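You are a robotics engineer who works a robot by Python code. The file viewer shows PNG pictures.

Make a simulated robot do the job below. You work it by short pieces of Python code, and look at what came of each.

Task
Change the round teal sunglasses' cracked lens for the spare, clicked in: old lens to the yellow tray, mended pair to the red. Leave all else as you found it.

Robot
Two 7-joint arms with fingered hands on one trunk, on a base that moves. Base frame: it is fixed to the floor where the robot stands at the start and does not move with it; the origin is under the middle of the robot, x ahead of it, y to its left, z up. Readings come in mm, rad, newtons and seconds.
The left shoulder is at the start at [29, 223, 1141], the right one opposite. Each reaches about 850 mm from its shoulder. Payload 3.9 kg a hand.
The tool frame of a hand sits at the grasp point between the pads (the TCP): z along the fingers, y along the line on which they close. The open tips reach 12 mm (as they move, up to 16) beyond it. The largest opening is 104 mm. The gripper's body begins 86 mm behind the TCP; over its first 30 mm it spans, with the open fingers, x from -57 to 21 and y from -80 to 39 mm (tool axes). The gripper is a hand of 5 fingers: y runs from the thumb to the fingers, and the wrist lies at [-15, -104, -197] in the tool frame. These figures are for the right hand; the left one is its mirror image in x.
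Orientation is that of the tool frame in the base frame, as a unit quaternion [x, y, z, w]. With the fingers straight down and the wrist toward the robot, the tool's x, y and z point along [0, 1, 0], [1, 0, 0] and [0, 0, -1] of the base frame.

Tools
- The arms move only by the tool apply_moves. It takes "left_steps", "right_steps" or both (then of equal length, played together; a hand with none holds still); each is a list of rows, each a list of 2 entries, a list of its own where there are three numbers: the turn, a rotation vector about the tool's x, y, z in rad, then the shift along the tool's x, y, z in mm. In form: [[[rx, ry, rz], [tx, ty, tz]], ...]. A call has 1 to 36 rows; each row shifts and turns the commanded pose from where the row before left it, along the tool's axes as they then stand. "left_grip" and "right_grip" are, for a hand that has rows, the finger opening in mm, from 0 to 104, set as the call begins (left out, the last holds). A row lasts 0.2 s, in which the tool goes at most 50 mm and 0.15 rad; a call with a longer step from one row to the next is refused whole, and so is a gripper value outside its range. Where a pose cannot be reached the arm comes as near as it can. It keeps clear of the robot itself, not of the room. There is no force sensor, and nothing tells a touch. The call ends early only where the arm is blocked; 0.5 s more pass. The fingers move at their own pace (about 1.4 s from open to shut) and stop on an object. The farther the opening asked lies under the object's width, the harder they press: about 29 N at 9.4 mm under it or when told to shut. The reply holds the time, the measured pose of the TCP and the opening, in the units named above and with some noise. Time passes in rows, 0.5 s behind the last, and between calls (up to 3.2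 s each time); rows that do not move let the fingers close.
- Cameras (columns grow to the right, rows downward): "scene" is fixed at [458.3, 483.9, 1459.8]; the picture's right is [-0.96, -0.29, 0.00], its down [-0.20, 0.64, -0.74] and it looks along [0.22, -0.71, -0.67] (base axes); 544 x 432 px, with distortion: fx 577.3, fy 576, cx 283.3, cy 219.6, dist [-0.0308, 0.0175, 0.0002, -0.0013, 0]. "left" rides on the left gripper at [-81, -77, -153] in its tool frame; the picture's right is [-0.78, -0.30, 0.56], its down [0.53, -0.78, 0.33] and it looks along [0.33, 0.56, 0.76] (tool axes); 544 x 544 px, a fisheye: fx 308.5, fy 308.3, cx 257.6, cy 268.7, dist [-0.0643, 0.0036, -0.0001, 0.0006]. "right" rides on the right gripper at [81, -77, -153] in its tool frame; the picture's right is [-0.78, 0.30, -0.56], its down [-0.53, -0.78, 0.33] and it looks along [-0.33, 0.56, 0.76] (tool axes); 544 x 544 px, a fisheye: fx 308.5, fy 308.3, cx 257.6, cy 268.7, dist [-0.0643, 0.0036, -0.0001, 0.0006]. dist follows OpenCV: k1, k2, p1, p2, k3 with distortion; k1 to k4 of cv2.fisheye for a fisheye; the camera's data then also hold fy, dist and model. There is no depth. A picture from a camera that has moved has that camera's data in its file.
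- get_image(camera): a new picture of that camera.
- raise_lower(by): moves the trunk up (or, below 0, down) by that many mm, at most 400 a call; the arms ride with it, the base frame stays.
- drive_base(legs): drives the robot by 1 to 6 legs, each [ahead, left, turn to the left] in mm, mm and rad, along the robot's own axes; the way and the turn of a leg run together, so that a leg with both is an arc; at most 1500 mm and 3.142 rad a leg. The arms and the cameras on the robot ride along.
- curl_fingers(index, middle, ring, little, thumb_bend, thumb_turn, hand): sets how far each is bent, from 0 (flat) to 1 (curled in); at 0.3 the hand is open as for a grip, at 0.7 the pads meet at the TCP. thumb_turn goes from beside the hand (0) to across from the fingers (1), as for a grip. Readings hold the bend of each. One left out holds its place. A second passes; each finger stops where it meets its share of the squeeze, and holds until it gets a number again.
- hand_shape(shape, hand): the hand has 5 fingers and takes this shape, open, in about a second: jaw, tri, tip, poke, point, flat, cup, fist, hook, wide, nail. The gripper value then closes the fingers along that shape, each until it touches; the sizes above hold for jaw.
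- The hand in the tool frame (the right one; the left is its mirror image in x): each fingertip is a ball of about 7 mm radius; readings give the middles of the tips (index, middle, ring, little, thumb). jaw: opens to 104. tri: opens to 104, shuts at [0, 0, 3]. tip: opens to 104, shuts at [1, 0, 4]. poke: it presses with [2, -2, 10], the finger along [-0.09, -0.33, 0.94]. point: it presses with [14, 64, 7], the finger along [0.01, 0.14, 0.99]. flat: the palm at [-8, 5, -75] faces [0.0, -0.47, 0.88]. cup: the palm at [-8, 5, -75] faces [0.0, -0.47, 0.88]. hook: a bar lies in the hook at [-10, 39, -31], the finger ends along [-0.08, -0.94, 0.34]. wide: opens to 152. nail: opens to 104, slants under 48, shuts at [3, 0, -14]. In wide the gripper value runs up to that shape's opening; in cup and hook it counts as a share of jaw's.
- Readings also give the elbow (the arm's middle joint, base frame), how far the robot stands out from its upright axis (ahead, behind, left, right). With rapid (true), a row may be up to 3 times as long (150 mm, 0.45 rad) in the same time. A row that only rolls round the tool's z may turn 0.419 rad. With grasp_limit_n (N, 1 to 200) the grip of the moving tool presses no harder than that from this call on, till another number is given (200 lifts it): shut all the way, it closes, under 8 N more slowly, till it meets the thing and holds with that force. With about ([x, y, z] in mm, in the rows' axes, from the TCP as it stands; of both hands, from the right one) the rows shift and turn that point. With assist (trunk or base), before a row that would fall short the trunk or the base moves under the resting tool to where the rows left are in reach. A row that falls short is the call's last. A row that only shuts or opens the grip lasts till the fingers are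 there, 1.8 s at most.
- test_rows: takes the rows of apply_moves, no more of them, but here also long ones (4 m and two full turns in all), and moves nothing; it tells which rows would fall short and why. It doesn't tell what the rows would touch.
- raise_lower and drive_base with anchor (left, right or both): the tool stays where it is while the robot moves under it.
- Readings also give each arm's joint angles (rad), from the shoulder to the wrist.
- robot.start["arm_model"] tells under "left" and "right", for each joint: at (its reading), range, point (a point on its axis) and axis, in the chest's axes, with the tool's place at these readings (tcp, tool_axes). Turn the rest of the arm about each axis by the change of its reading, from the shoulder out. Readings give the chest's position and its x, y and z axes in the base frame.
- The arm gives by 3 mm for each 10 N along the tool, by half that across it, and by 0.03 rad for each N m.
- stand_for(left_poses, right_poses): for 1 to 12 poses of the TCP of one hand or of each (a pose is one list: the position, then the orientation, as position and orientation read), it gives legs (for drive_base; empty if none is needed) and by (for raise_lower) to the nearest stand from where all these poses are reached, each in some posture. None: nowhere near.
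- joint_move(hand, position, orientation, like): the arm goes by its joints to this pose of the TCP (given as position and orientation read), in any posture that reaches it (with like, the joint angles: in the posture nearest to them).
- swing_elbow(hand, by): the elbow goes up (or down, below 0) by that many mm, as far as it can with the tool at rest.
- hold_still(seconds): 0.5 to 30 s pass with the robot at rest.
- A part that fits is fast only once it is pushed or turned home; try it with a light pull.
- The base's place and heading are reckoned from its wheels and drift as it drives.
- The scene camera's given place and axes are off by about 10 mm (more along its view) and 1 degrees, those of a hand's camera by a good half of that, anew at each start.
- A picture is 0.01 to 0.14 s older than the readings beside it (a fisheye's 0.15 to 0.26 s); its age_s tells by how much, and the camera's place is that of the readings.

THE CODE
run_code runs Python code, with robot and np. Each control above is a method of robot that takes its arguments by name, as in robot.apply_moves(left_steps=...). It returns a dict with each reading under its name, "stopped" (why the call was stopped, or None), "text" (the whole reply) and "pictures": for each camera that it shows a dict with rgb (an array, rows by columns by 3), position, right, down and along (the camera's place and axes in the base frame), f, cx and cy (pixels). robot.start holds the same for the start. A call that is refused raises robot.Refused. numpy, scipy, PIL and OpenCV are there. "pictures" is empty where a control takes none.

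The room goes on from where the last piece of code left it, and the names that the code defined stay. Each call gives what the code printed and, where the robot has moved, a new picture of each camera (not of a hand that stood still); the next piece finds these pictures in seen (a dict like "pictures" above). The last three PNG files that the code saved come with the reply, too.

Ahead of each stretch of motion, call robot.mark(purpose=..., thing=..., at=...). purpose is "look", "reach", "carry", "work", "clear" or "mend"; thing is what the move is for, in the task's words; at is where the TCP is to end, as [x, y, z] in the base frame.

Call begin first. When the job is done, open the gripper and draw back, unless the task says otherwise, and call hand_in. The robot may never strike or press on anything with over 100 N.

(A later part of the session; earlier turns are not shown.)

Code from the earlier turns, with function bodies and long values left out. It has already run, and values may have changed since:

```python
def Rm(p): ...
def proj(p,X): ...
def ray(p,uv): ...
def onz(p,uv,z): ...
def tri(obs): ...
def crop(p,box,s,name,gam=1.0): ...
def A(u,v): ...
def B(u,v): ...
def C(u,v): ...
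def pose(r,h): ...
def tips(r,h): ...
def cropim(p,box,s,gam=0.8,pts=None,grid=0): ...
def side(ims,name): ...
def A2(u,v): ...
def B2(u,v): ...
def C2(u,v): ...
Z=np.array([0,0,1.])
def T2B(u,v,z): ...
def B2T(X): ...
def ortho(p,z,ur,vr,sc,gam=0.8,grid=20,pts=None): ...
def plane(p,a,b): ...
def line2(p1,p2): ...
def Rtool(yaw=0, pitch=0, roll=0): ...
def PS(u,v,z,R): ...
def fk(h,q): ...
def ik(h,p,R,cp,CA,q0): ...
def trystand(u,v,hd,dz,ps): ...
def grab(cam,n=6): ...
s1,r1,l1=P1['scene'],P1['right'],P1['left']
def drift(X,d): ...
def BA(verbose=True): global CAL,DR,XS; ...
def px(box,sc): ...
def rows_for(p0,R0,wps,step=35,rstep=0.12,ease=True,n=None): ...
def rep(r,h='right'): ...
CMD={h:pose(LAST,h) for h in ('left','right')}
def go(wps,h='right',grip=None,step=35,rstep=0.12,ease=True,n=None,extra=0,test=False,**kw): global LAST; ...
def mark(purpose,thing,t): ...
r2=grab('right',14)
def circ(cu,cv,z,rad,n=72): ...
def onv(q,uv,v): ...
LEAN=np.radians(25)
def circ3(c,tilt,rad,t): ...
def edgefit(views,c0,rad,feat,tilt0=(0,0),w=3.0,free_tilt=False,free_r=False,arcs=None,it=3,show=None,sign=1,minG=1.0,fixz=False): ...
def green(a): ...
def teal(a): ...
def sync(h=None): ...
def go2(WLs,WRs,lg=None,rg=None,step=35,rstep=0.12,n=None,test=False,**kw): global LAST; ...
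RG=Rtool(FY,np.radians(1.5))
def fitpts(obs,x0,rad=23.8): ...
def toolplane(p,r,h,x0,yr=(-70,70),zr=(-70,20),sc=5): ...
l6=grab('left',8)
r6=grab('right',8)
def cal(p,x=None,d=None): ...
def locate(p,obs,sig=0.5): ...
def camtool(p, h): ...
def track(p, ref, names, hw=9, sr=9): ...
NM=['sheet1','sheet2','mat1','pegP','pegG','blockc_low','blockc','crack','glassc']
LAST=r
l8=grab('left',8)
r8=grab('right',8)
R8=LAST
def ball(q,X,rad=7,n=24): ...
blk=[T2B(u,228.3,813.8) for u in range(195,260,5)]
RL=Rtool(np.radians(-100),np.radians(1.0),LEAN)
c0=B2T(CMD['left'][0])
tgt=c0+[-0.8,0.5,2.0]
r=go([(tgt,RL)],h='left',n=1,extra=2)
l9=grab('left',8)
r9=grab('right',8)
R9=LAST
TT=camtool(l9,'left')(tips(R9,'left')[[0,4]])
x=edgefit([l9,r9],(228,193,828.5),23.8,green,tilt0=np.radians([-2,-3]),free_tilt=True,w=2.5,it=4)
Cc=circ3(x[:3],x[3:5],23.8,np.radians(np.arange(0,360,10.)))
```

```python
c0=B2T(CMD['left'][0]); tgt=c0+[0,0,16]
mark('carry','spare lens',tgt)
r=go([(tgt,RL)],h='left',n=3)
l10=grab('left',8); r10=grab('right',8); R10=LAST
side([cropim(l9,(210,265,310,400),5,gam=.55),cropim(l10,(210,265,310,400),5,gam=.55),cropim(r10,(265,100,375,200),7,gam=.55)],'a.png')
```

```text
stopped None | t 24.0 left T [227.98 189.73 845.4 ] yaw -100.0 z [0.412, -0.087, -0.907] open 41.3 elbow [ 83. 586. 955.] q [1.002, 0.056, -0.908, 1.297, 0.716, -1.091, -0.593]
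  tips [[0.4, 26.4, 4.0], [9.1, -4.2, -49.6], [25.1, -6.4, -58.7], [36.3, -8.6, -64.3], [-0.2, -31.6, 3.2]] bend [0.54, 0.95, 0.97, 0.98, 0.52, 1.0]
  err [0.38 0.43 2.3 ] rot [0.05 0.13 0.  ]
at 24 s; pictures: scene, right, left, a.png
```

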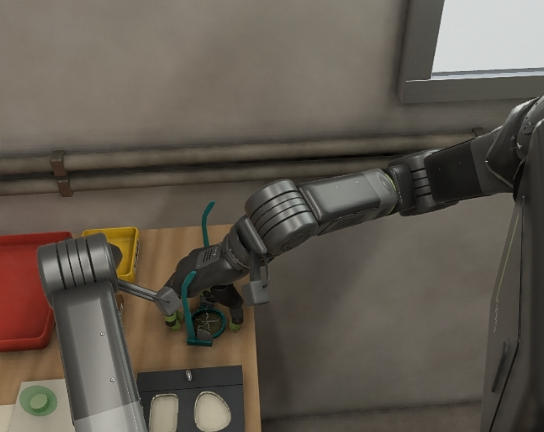

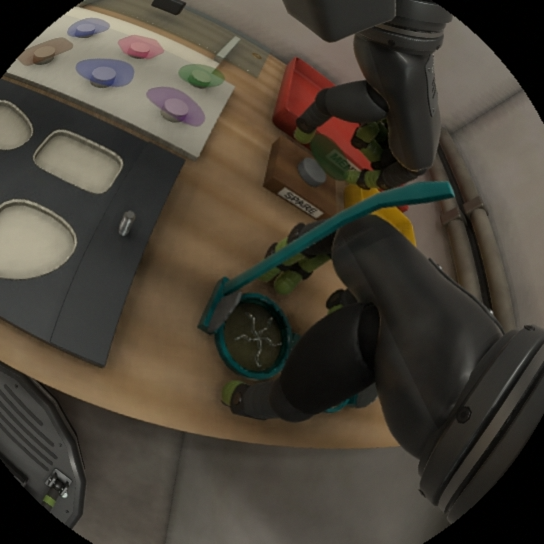

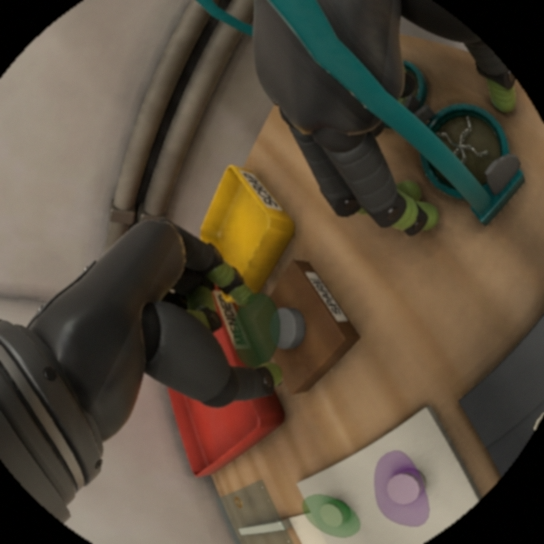

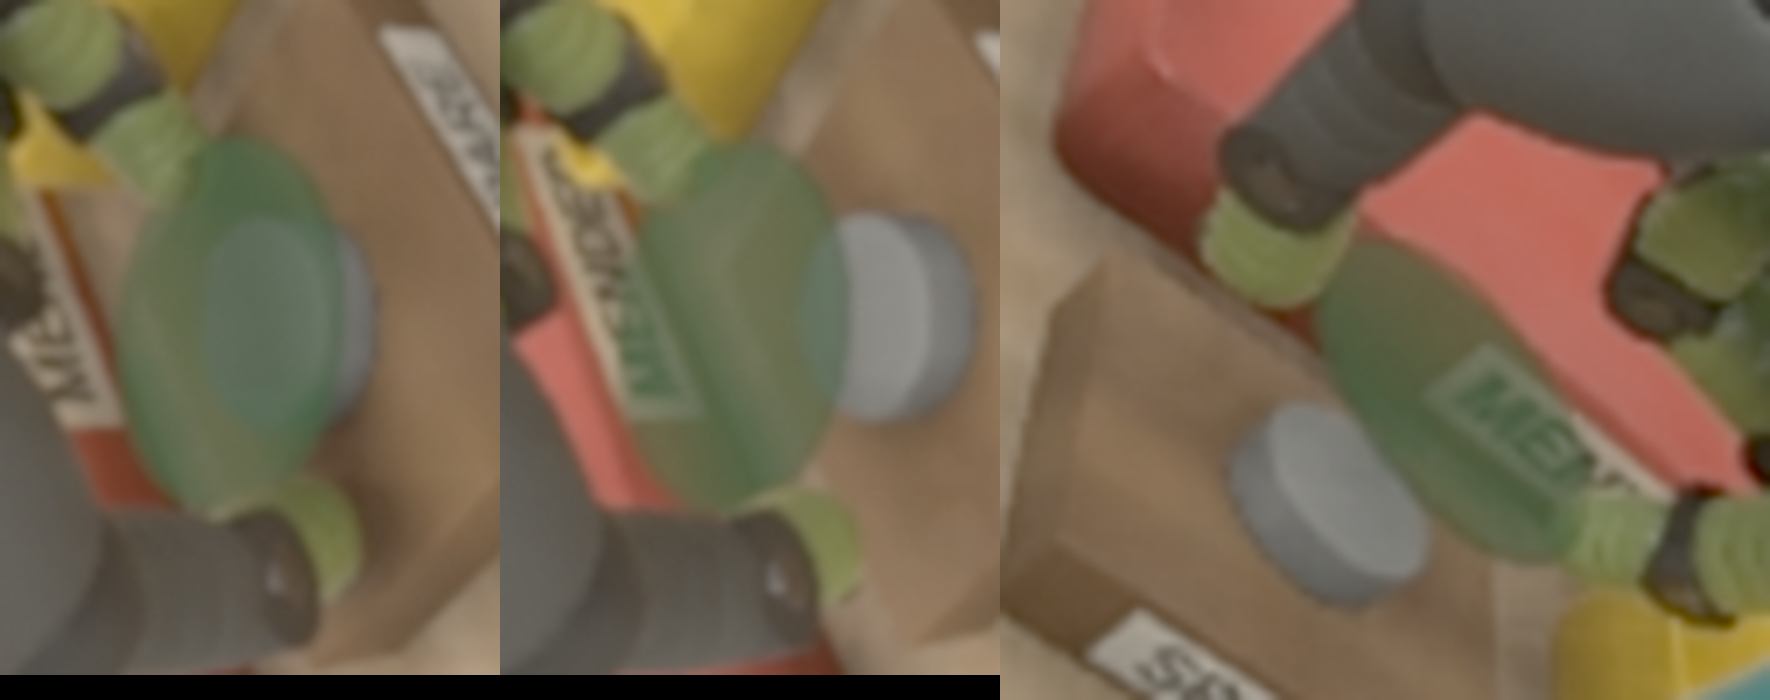

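```python
RL2=Rtool(np.radians(-86),np.radians(1.0),LEAN)
cR=B2T(CMD['right'][0])
mark('carry','spare lens',(230,390,866))
r=go2([((231,240,858),Rtool(np.radians(-98),np.radians(1.0),LEAN)),((230,390,866),RL2)],[(cR+[-0.7,-3.8,0.3],RG)],step=28,grasp_limit_n=4)
print(B2T(tips(r,'right')[[0,1,4]]))
l11=grab('left',6); r11=grab('right',8); s11=grab('scene',6); R11=LAST
o=track(r11,r6,NM); print(list(o)); locate(r11,o)
TT=camtool(r11,'right')(tips(R11,'right')[[0,1,4]]); print('right tips (located)',B2T(TT))
side([cropim(l10,(210,265,310,400),5,gam=.55),cropim(l11,(210,265,310,400),5,gam=.55)],'a.png')
side([cropim(r11,(190,250,320,420),5,gam=.55,pts=proj(cal(r11),np.concatenate([ball(cal(r11),t) for t in TT]))),cropim(s11,(160,280,260,360),9,gam=.55,pts=proj(cal(s11),np.concatenate([ball(cal(s11),t,n=12) for t in TT])))],'b.png')
```

```text
stopped None | t 27.3 left T [231.12 389.23 866.7 ] yaw -85.8 z [0.426, 0.018, -0.904] open 41.4 elbow [ 76. 757. 931.] q [0.761, 0.538, -0.74, 1.951, 0.677, -1.292, -0.323]
  tips [[0.4, 26.4, 4.0], [9.4, -4.5, -49.4], [25.9, -5.9, -57.4], [36.4, -7.7, -63.1], [-0.2, -31.6, 3.2]] bend [0.54, 0.94, 0.96, 0.97, 0.52, 1.0]
  err [ 1.12 -0.77  0.7 ]
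stopped None | t 27.3 right T [ 68.42 211.66 812.3 ] yaw -10.0 z [0.018, -0.004, -1.0] open 70.0 elbow [-282.   51.  915.] q [0.6, 0.654, -0.829, 2.154, 0.408, -1.45, 0.78]
  tips [[9.2, 40.9, 3.8], [-8.3, 41.0, 3.9], [-25.4, -7.3, -54.5], [-35.9, -8.3, -60.9], [0.7, -41.5, 4.0]] bend [0.44, 0.44, 0.95, 0.96, 0.43, 0.99]
  err [-0.18 -0.54  3.2 ]
[[110.35 213.63 809.25]
 [107.42 196.38 809.16]
 [ 27.74 219.52 807.54]]
['sheet1', 'sheet2', 'mat1', 'pegP', 'pegG', 'blockc_low', 'blockc', 'glassc']
fix [ 0.03  0.08 -0.08] [-0.48 -0.08  0.85] rms 0.16
right tips (located) [[110.64 213.88 808.16]
 [107.7  196.63 808.05]
 [ 28.04 219.84 806.49]]
at 27 s; pictures: scene, right, left, a.png, b.png
```

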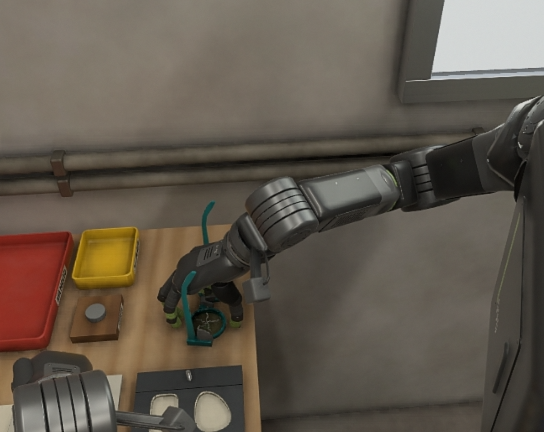

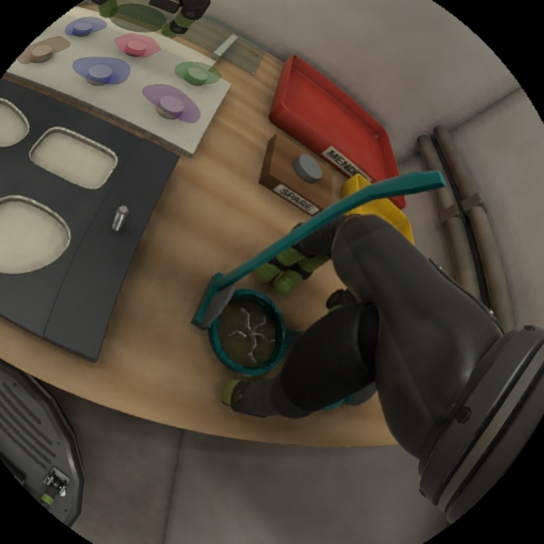

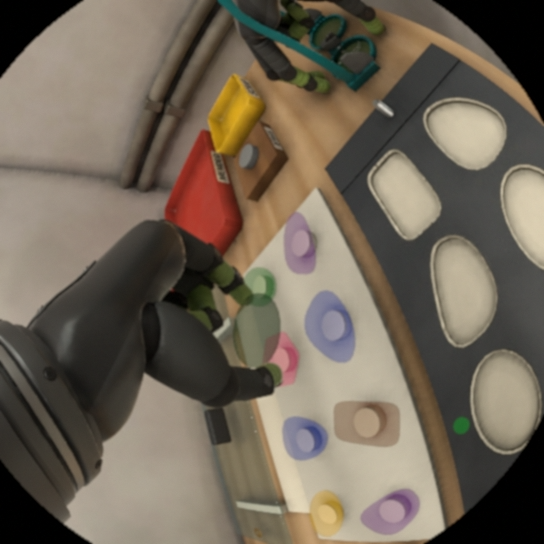

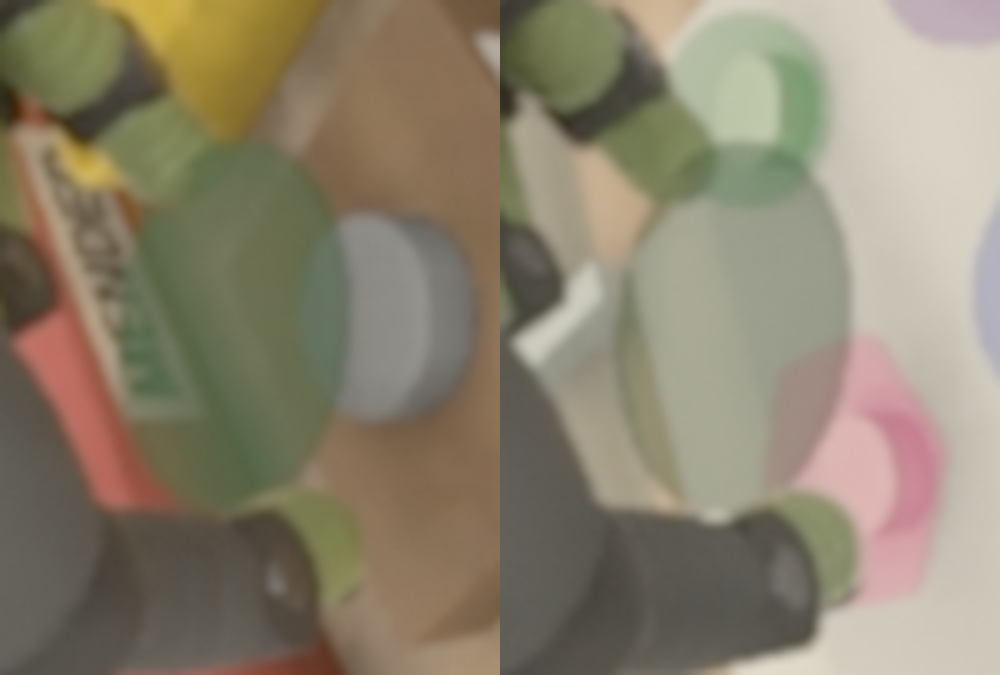

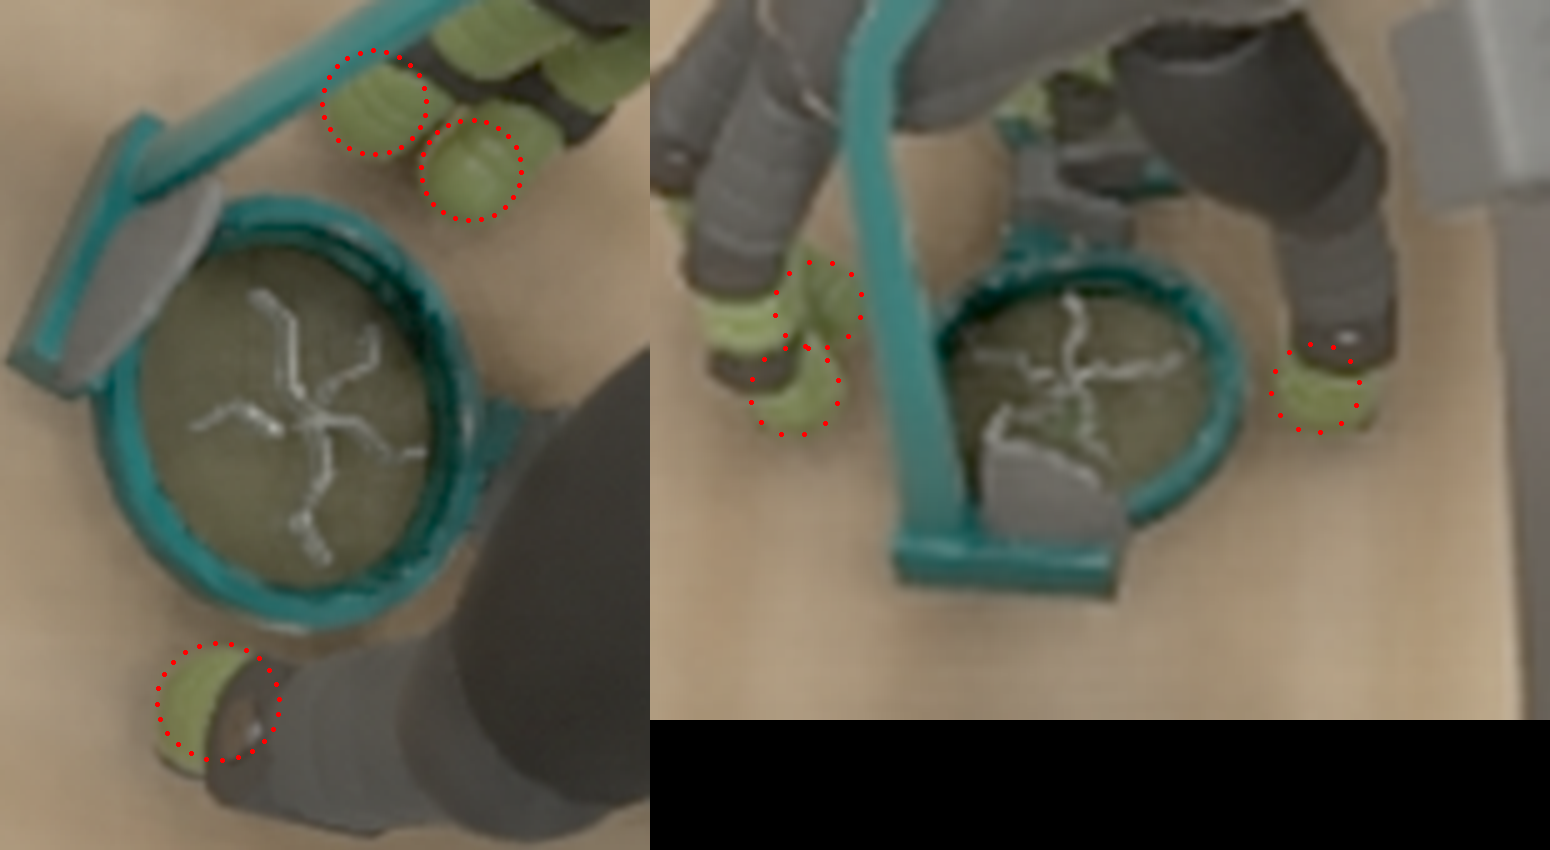

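```python
mark('reach','round teal sunglasses',(67.8,213,811.5))
r=robot.apply_moves(right_steps=[[[0,0,0],[0,0,0]]]*2,right_grip=44,grasp_limit_n=14); LAST=r; rep(r); print(B2T(tips(r,'right')[[0,1,4]]), r['left_opening'])
r12=grab('right',8); s12=grab('scene',6); R12=LAST
side([cropim(r12,(190,250,320,420),5,gam=.55),cropim(s12,(160,280,260,360),9,gam=.55)],'b.png')
```

```text
stopped None | t 28.7 right T [ 68.44 211.22 813.2 ] yaw -9.9 z [0.023, -0.005, -1.0] open 40.7 elbow [-279.   48.  919.] q [0.6, 0.656, -0.829, 2.155, 0.405, -1.447, 0.78]
  tips [[8.0, 24.8, 3.4], [-9.3, 27.2, 5.1], [-25.1, -7.0, -60.1], [-36.1, -7.0, -65.5], [-0.1, -28.6, 3.2]] bend [0.57, 0.55, 0.98, 0.99, 0.53, 1.0]
[[ 94.32 214.83 810.39]
 [ 93.76 197.36 808.77]
 [ 40.33 216.   809.31]] 40.6
at 29 s; pictures: scene, right, b.png
```

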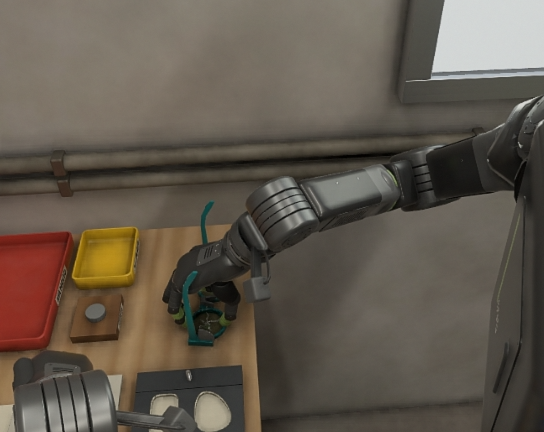

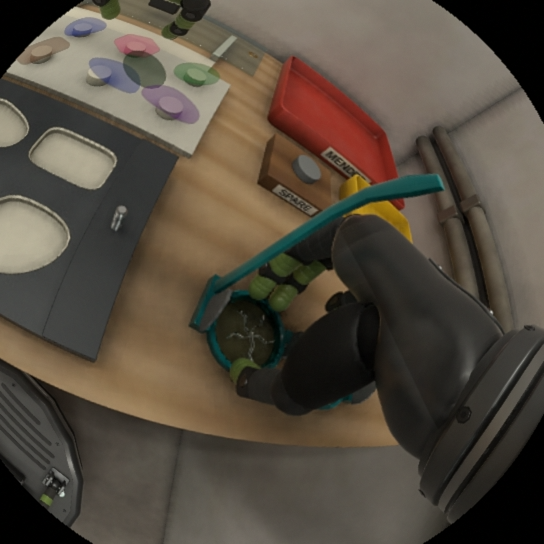

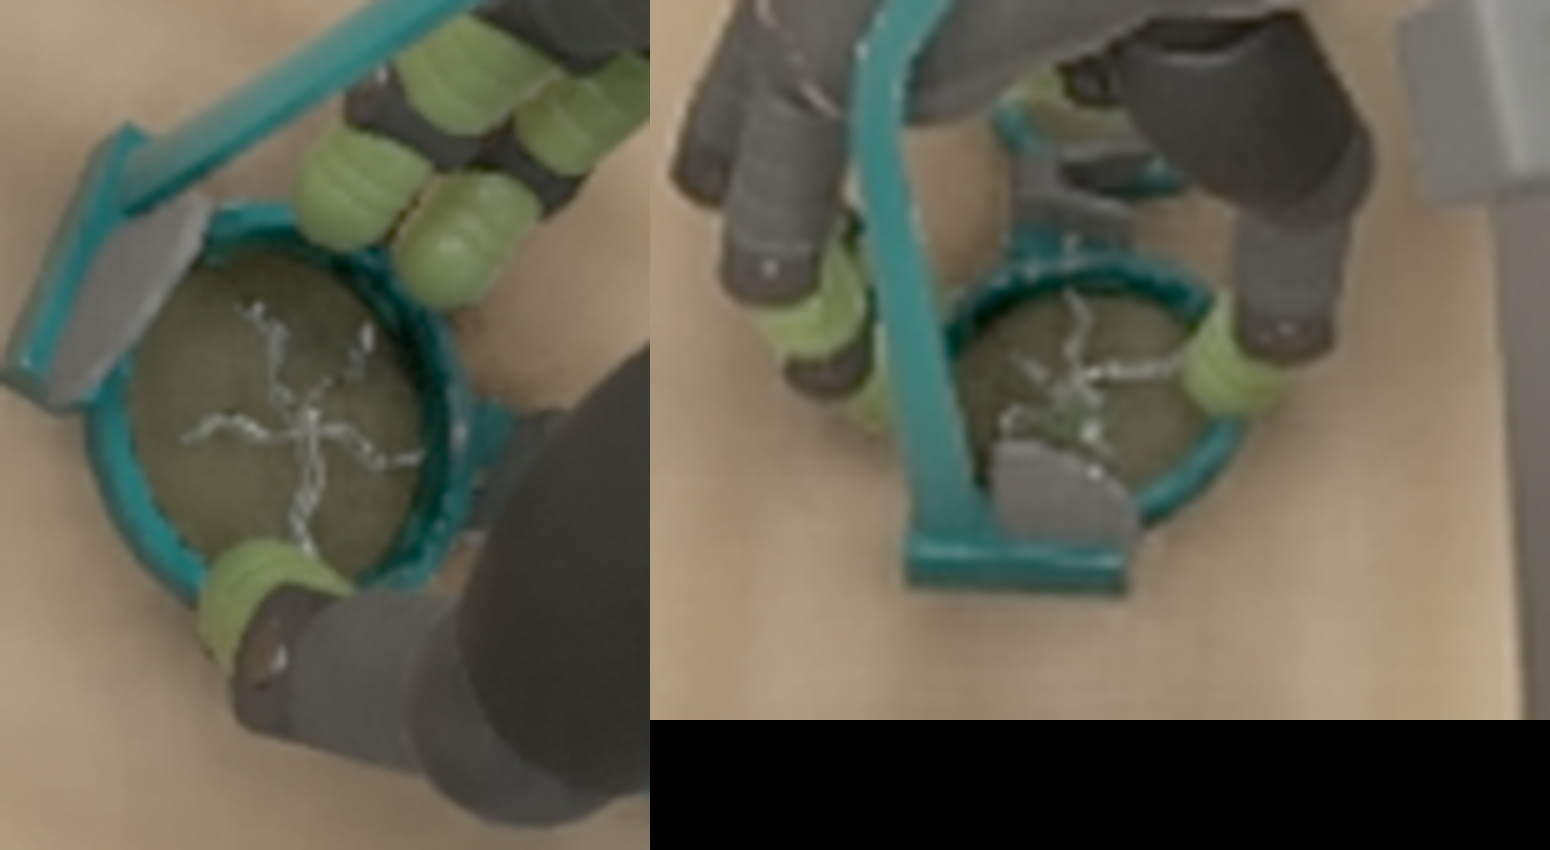

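```python
l12=grab('left',8)
print(LAST['text'])
side([cropim(l11,(200,170,440,480),3.2,gam=.9,grid=20),cropim(l12,(200,170,440,480),3.2,gam=.9,grid=20)],'a.png')
im1=cropim(r11,(10,0,250,160),5,gam=.8,grid=20); im2=cropim(r12,(10,0,250,160),5,gam=.8,grid=20)
im1.save('b.png'); im2.save('c.png')
```

```text
t: 28.7
left_position: [796.1, 273.8, 866.7]
left_orientation: [0.948, 0.233, 0.214, -0.045]
left_opening: 40.6
left_shape: tip
left_bend: [0.53, 0.93, 0.95, 0.96, 0.54, 1.0]
left_fingertips: [[0.2, 27.8, 3.8], [9.1, -3.5, -47.3], [24.6, -7.8, -55.9], [36.2, -9.3, -61.7], [-0.4, -29.3, 3.3]]
left_joint angles: [0.761, 0.536, -0.74, 1.951, 0.675, -1.292, -0.321]
left_elbow: [506.2, 552.7, 928.5]
right_position: [717.2, 46.4, 813.2]
right_orientation: [0.62, 0.784, 0.009, 0.008]
right_opening: 40.7
right_shape: tri
right_bend: [0.57, 0.55, 0.98, 0.99, 0.53, 1.0]
right_fingertips: [[8.0, 24.8, 3.4], [-9.3, 27.2, 5.1], [-25.1, -7.0, -60.1], [-36.1, -7.0, -65.5], [-0.1, -28.6, 3.2]]
right_joint angles: [0.6, 0.656, -0.829, 2.155, 0.405, -1.447, 0.78]
right_elbow: [462.2, -240.1, 918.9]
right joints allow a turn about the tool's z of: [0.698, -4.014]
trunk travel left (down, up): [-258.0, 133.0]
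robot x, y, heading: [285.1, 174.5, 0.007]
stands out: [551.0, 390.0, 456.0, 488.0]
chest position: [272.7, 172.1, 1143.4]
chest axes: [[0.9979, 0.0016, -0.0655], [-0.0017, 1.0, 0.0], [0.0655, 0.0001, 0.9979]]
at 29 s; pictures: a.png, b.png, c.png
```

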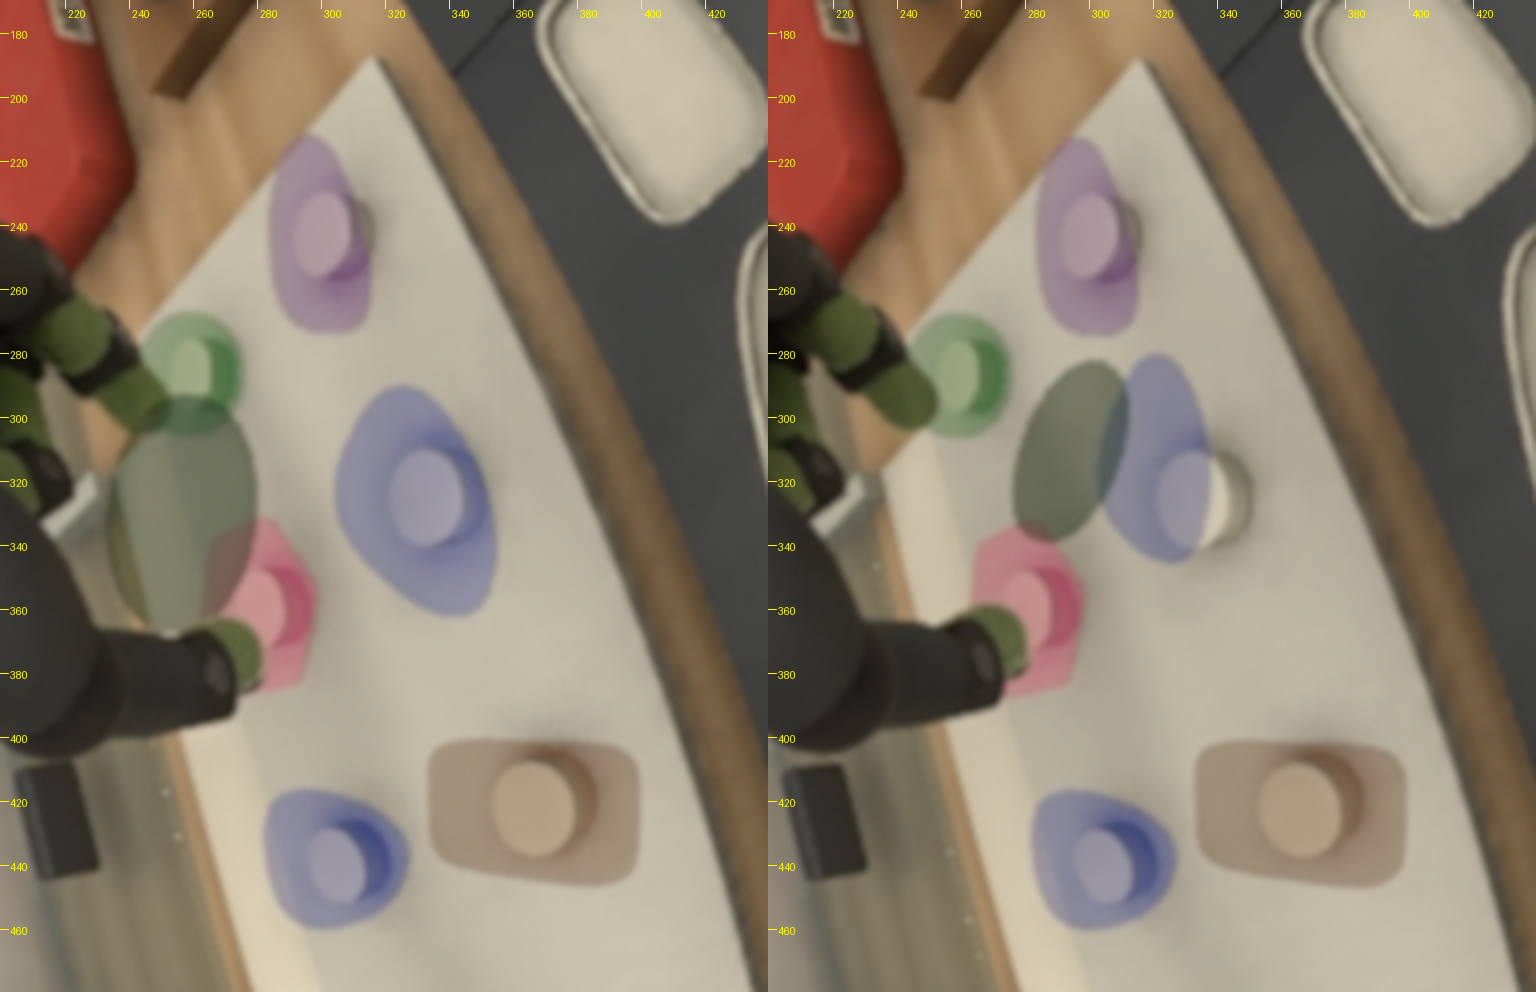

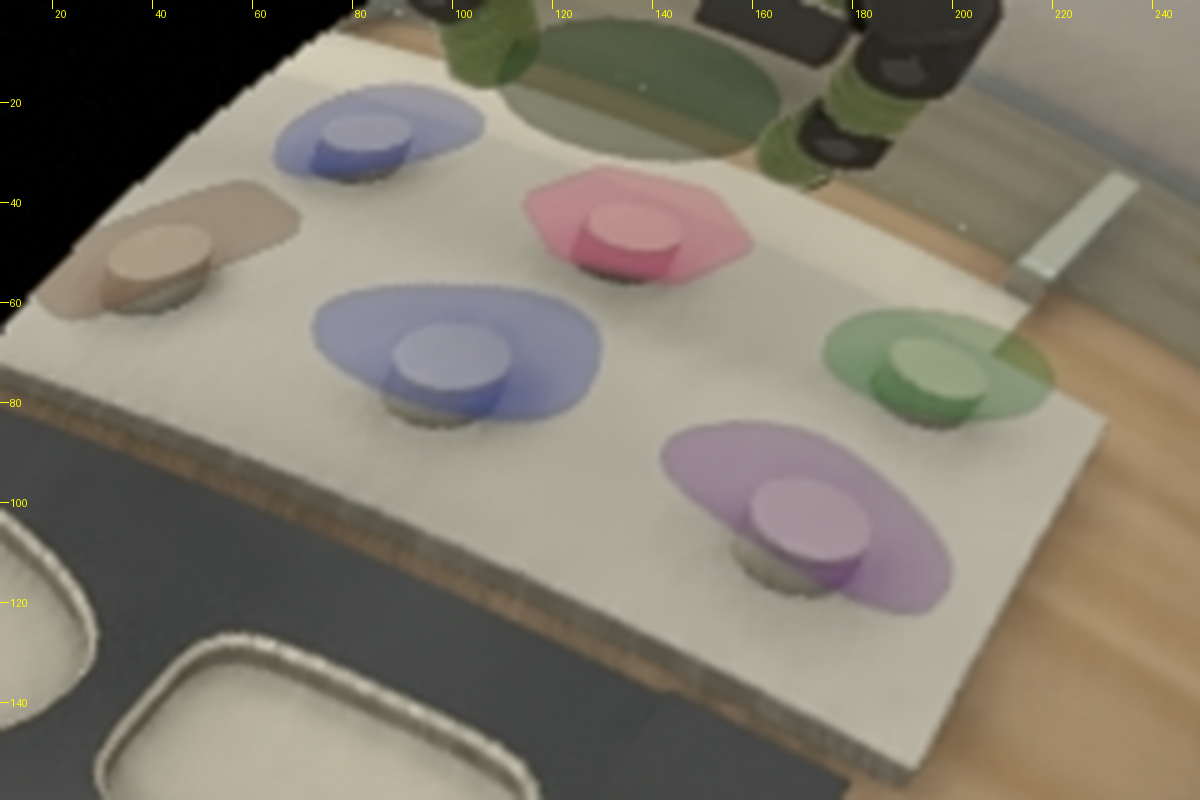

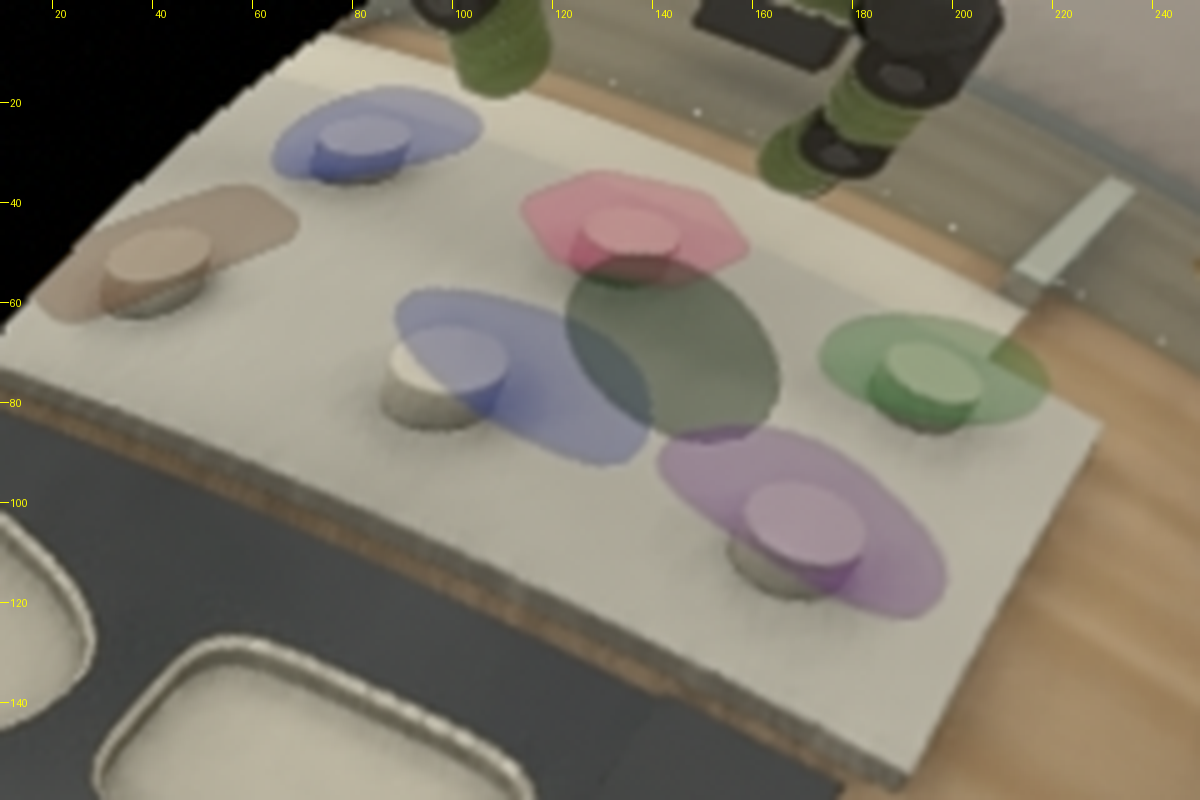

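```python
a=px((200,170),3.2); b=px((10,0),5)
locate(l11,dict(sheet1=a(373,57),pegP=a(323,235),pegG=a(191,371),blockc_low=(287.5,159.5),mat1=(326.5,168.5)))
TT=camtool(l11,'left')(tips(R11,'left')[[0,4]])
print('thumb tri',B2T(tri([(cal(l11),a(228,652)),(cal(r11),b(490,42))])[0]),'index tri',B2T(tri([(cal(l11),a(143,403)),(cal(r11),b(796,156))])[0]),B2T(TT))
EL=[a(*t) for t in [(190,395),(150,412),(118,465),(107,525),(118,585),(150,625),(205,620),(240,570),(257,490),(248,435),(222,402)]]
ER=[b(*t) for t in [(620,18),(560,25),(515,48),(499,80),(520,118),(580,148),(670,160),(740,148),(779,105),(760,62),(700,30)]]
x=fitpts([(l11,EL),(r11,ER)],[232,392,866,0.01,0.01])
Cc=circ3(x[:3],x[3:5],23.8,np.radians(np.arange(0,360,30.))); print(B2T(Cc).round(1))
Cc=circ3(x[:3],x[3:5],23.8,np.radians(np.arange(0,360,10.)))
side([cropim(l11,(220,270,310,400),7,gam=.55,pts=proj(cal(l11),np.r_[Cc,ball(cal(l11),TT[0]),ball(cal(l11),TT[1])])),cropim(r11,(85,0,205,50),8,gam=.55,pts=proj(cal(r11),np.r_[Cc,ball(cal(r11),TT[0]),ball(cal(r11),TT[1])]))],'a.png')
side([cropim(l11,(270,0,400,105),6,gam=.6),cropim(l12,(270,0,400,105),6,gam=.6)],'b.png')
```

```text
fix [ 0.16 -0.25  0.02] [-0.07  1.19 -0.48] rms 0.68
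thumb tri [226.81 423.42 866.06] index tri [235.26 363.67 862.84] [[235.41 364.94 863.01]
 [230.13 422.71 862.87]]
fit [228.39 392.91 867.33] [ 4.3  -8.46] 0.468402401898759
[[251.9 392.8 870.8]
 [248.7 404.7 871.3]
 [240.  413.4 870.6]
 [228.3 416.6 869.1]
 [216.5 413.5 867.1]
 [207.9 404.9 865.2]
 [204.8 393.  863.8]
 [208.1 381.2 863.4]
 [216.7 372.4 864. ]
 [228.5 369.2 865.6]
 [240.3 372.3 867.5]
 [248.8 380.9 869.5]]
at 29 s; pictures: a.png, b.png
```

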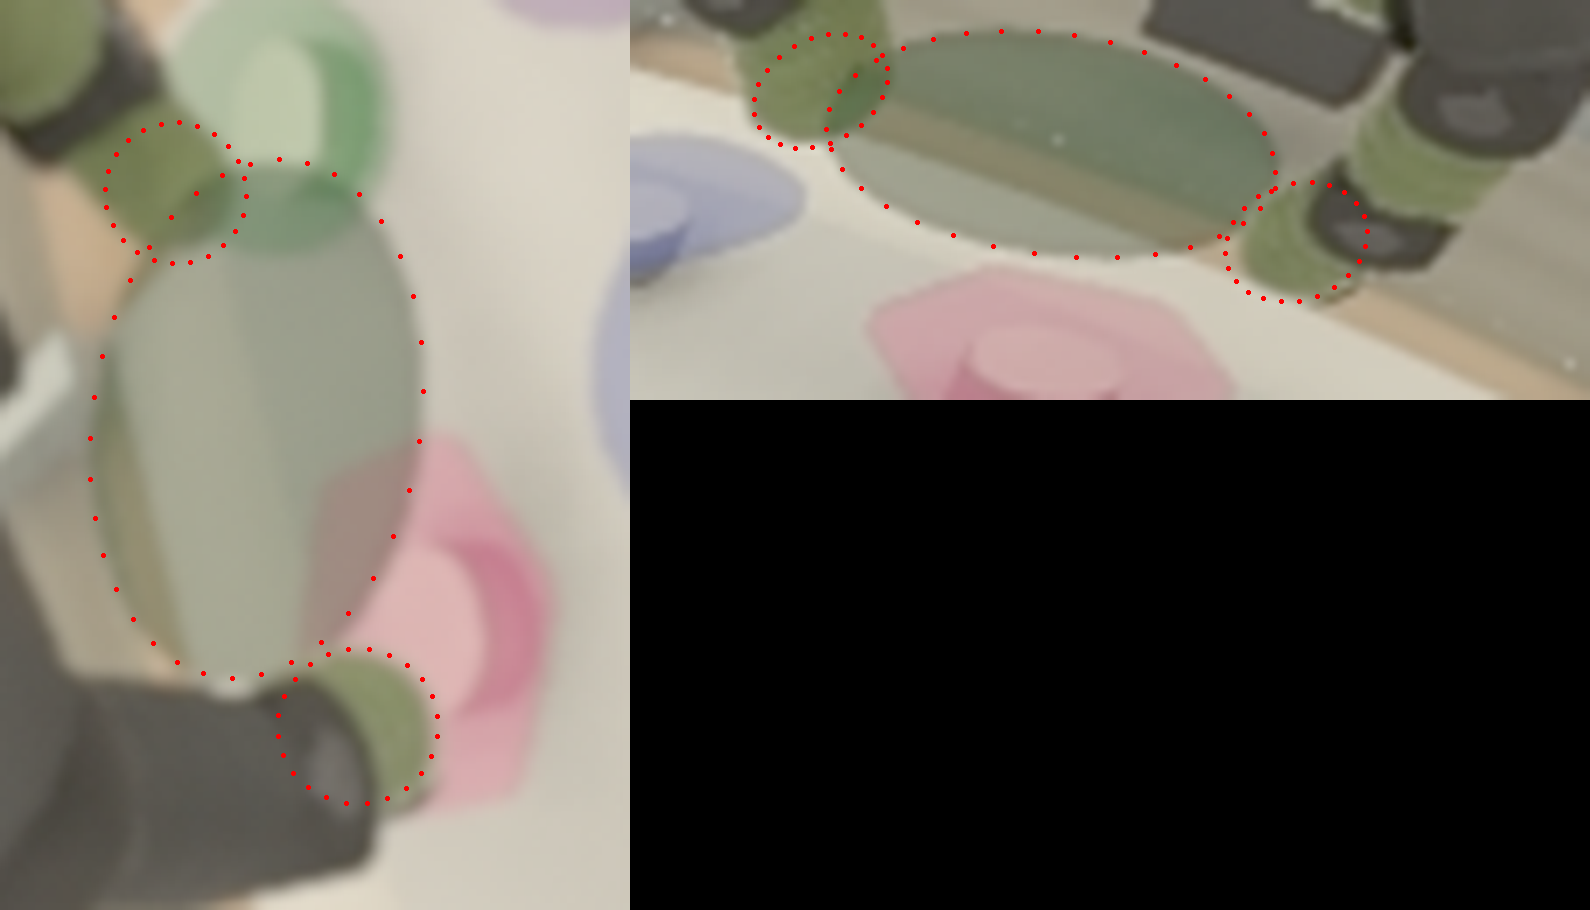

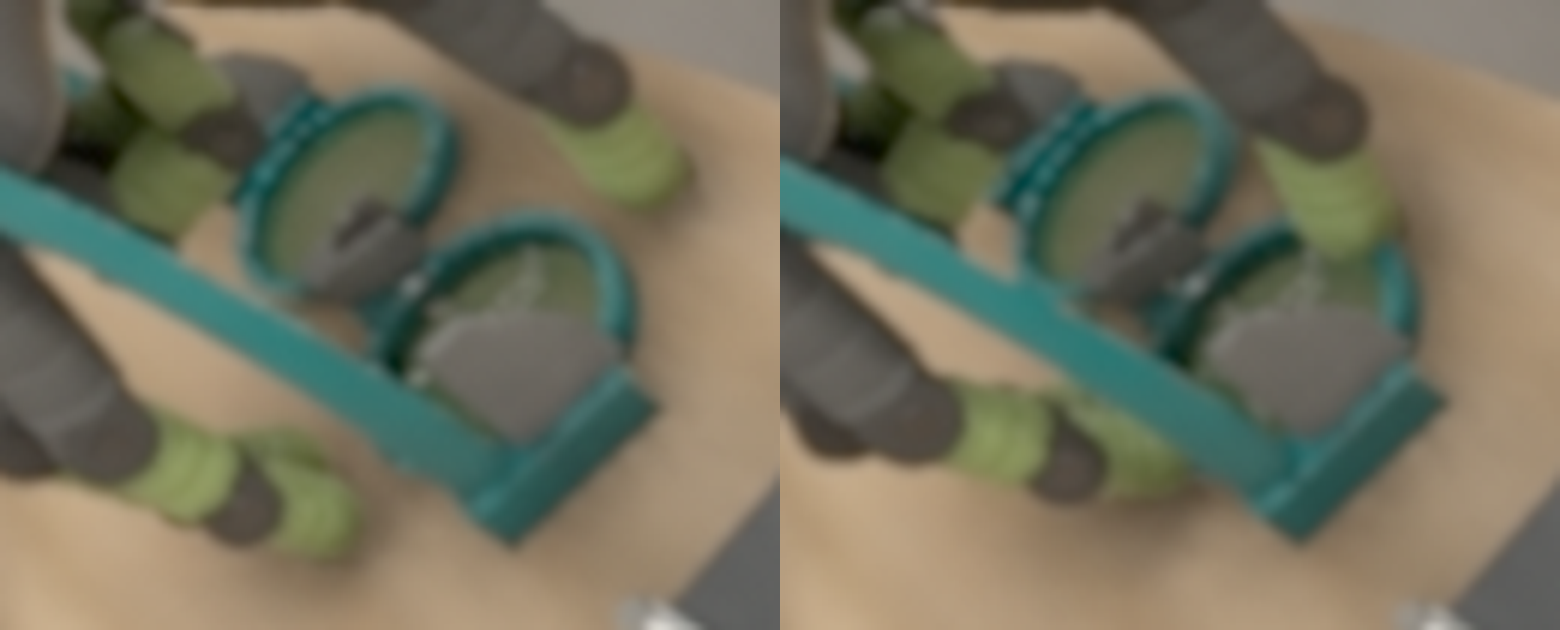

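```python
o=track(l12,l11,['sheet1','pegP','pegG','blockc_low','mat1','blockc']); print(list(o)); locate(l12,o)
o=track(r12,r11,['sheet1','sheet2','mat1','pegP','pegG','blockc_low','blockc','glassc']); print(list(o)); locate(r12,o)
a=px((270,0),6); b=px((190,250),5); c=px((160,280),9)
X,e=tri([(cal(l12),a(1343-780,210)),(cal(s12),c(1232-650,372)),(cal(r12),b(262,605))]); print('thumb now',B2T(X),e)
X,e=tri([(cal(l11),a(640,163)),(cal(s11),c(1322-650,387)),(cal(r11),b(217,708))]); print('thumb before',B2T(X),e)
X,e=tri([(cal(l11),a(322,520)),(cal(s11),c(795-650,392)),(cal(r11),b(374,108))]); print('index before',B2T(X),e)
print('located now',B2T(camtool(r12,'right')(tips(R12,'right')[[0,1,4]])))
# end piece corners
for nm,o in dict(far_bot=[(l11,a(515,548)),(s11,c(896-650,588))],far_top=[(l11,a(490,522)),(s11,c(897-650,548)),(r11,b(145,122))],near_bot=[(l11,a(660,407)),(s11,c(1114-650,602)),(r11,b(8,360))],near_top=[(l11,a(632,378)),(s11,c(1112-650,556)),(r11,b(32,357))],
    shield_top=[(l11,a(428,345)),(s11,c(995-650,437)),(r11,b(215,188))]).items():
    X,e=tri([(cal(p),u) for p,u in o]); print(nm,B2T(X),e)
def lum(a): return a[...,1]+a[...,2]
x=edgefit([l11,r11,s11],(67.3,213.8,804),27.7,teal,free_r=True,arcs=[[(150,290)],[(-55,35),(130,215)],[(150,250)]],show='a.png',w=2)
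```

```text
['sheet1', 'pegP', 'blockc_low', 'mat1', 'blockc']
fix [ 0.22 -0.11 -0.08] [ 0.33  0.8  -0.24] rms 0.14
['sheet1', 'sheet2', 'mat1', 'pegP', 'pegG', 'blockc_low', 'blockc', 'glassc']
fix [ 0.07  0.11 -0.01] [-0.78  0.56  0.01] rms 0.09
thumb now [ 40.77 218.2  810.76] [array([0.2, 0.1]), array([ 0.1, -0.3]), array([-0.2, -0.5])]
thumb before [ 26.6  221.62 808.91] [array([-0.7,  0.2]), array([0.2, 0. ]), array([-0.7,  0.4])]
index before [110.69 213.2  807.21] [array([0.1, 0.1]), array([ 0.1, -0. ]), array([ 0.1, -0.2])]
located now [[ 93.45 215.44 809.45]
 [ 92.88 197.98 807.81]
 [ 39.46 216.63 808.47]]
far_bot [ 93.95 249.28 802.55] [array([-0.1,  0.1]), array([0.1, 0. ])]
far_top [ 93.52 244.86 806.36] [array([-1.1,  0. ]), array([0.1, 0.2]), array([-0.7,  0.9])]
near_bot [ 61.03 252.24 800.19] [array([0.6, 0.2]), array([-0.3, -0.6]), array([-0.8,  0.1])]
near_top [ 60.27 250.92 807.31] [array([-0.3, -0.4]), array([-0.1,  0.7]), array([0.9, 0.1])]
shield_top [ 75.4  245.28 832.77] [array([-0.5, -0.1]), array([0.1, 0.3]), array([0.3, 0.4])]
circle [ 68.   213.1  803.04] tilt [-0. -0.] r 28.0 n [26, 30, 20] med 0.41
at 29 s; pictures: a.png
```

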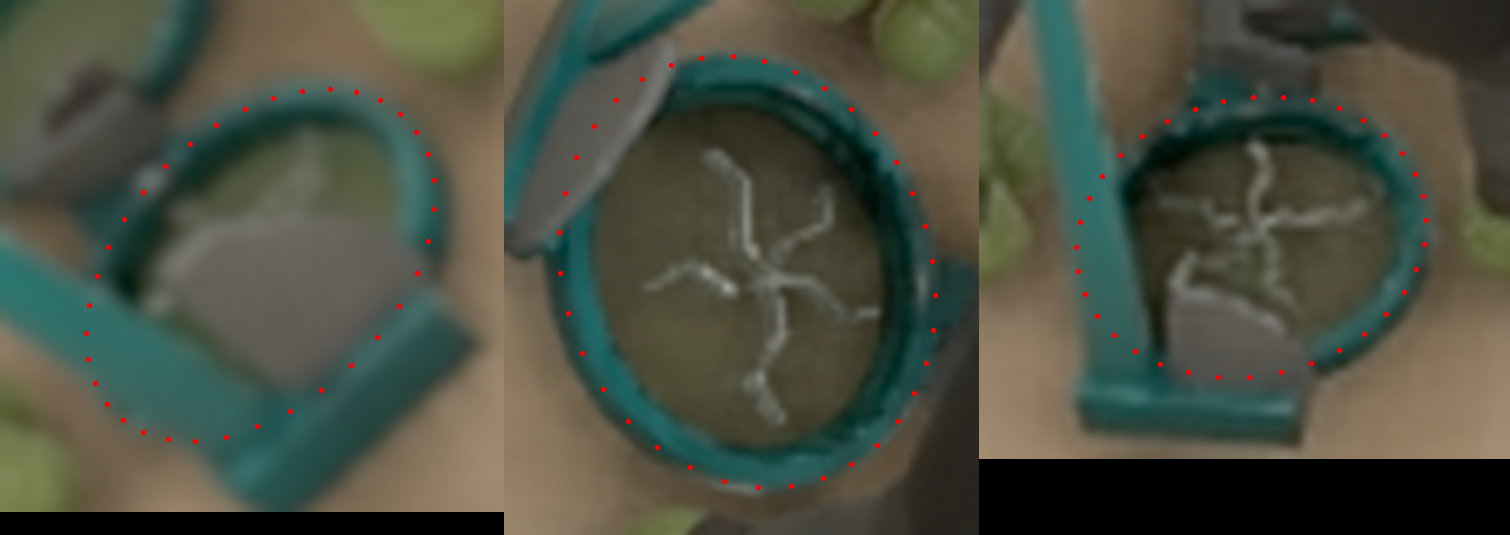

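```python
a=px((200,170),3.2); b=px((10,0),5)
EL=[a(t[0]-768,t[1]) for t in [(1093,359),(1060,373),(1028,415),(1013,475),(1022,522),(1050,542),(1085,525),(1115,470),(1130,410),(1121,373)]]
ER=[b(*t) for t in [(640,256),(590,270),(566,315),(585,370),(640,420),(705,443),(755,430),(780,380),(760,320),(705,272)]]
xs_=fitpts([(l12,EL),(r12,ER)],[250,370,812,0.2,-0.2])
print(B2T(circ3(xs_[:3],xs_[3:5],23.8,np.radians(np.arange(0,360,30.)))).round(1))
for nm,u1,u2 in [('pegB',a(1195-768,498),b(447,360)),('pegPink',a(1022-768,610),b(630,232))]:
    X,e=tri([(cal(l12),u1),(cal(r12),u2)]); XS[nm]=X; print(nm,B2T(X),e)
side([ortho(p,815,(175,320),(290,440),4.5,grid=10) for p in (l11,l12)],'a.png')
side([ortho(p,812,(175,320),(290,440),4.5,grid=10) for p in (l12,r12)],'b.png')
side([ortho(p,815,(45,90),(160,200),10,grid=5,gam=.6) for p in (r1,r2,s1,l11)],'c.png')
```

```text
fit [243.56 368.83 815.04] [16.96 -3.24] 0.4630125001113443
[[267.3 368.6 816.4]
 [264.  380.  819.7]
 [255.3 388.4 821.7]
 [243.4 391.6 822. ]
 [231.5 388.6 820.4]
 [222.9 380.4 817.4]
 [219.8 369.  813.7]
 [223.1 357.6 810.4]
 [231.9 349.2 808.4]
 [243.8 346.1 808.1]
 [255.6 349.  809.7]
 [264.2 357.3 812.7]]
pegB [211.26 399.36 814.25] [array([-0.1,  0. ]), array([-0.1,  0.1])]
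pegPink [278.17 398.99 815.11] [array([1., 0.]), array([ 0.6, -0.5])]
at 29 s; pictures: a.png, b.png, c.png
```

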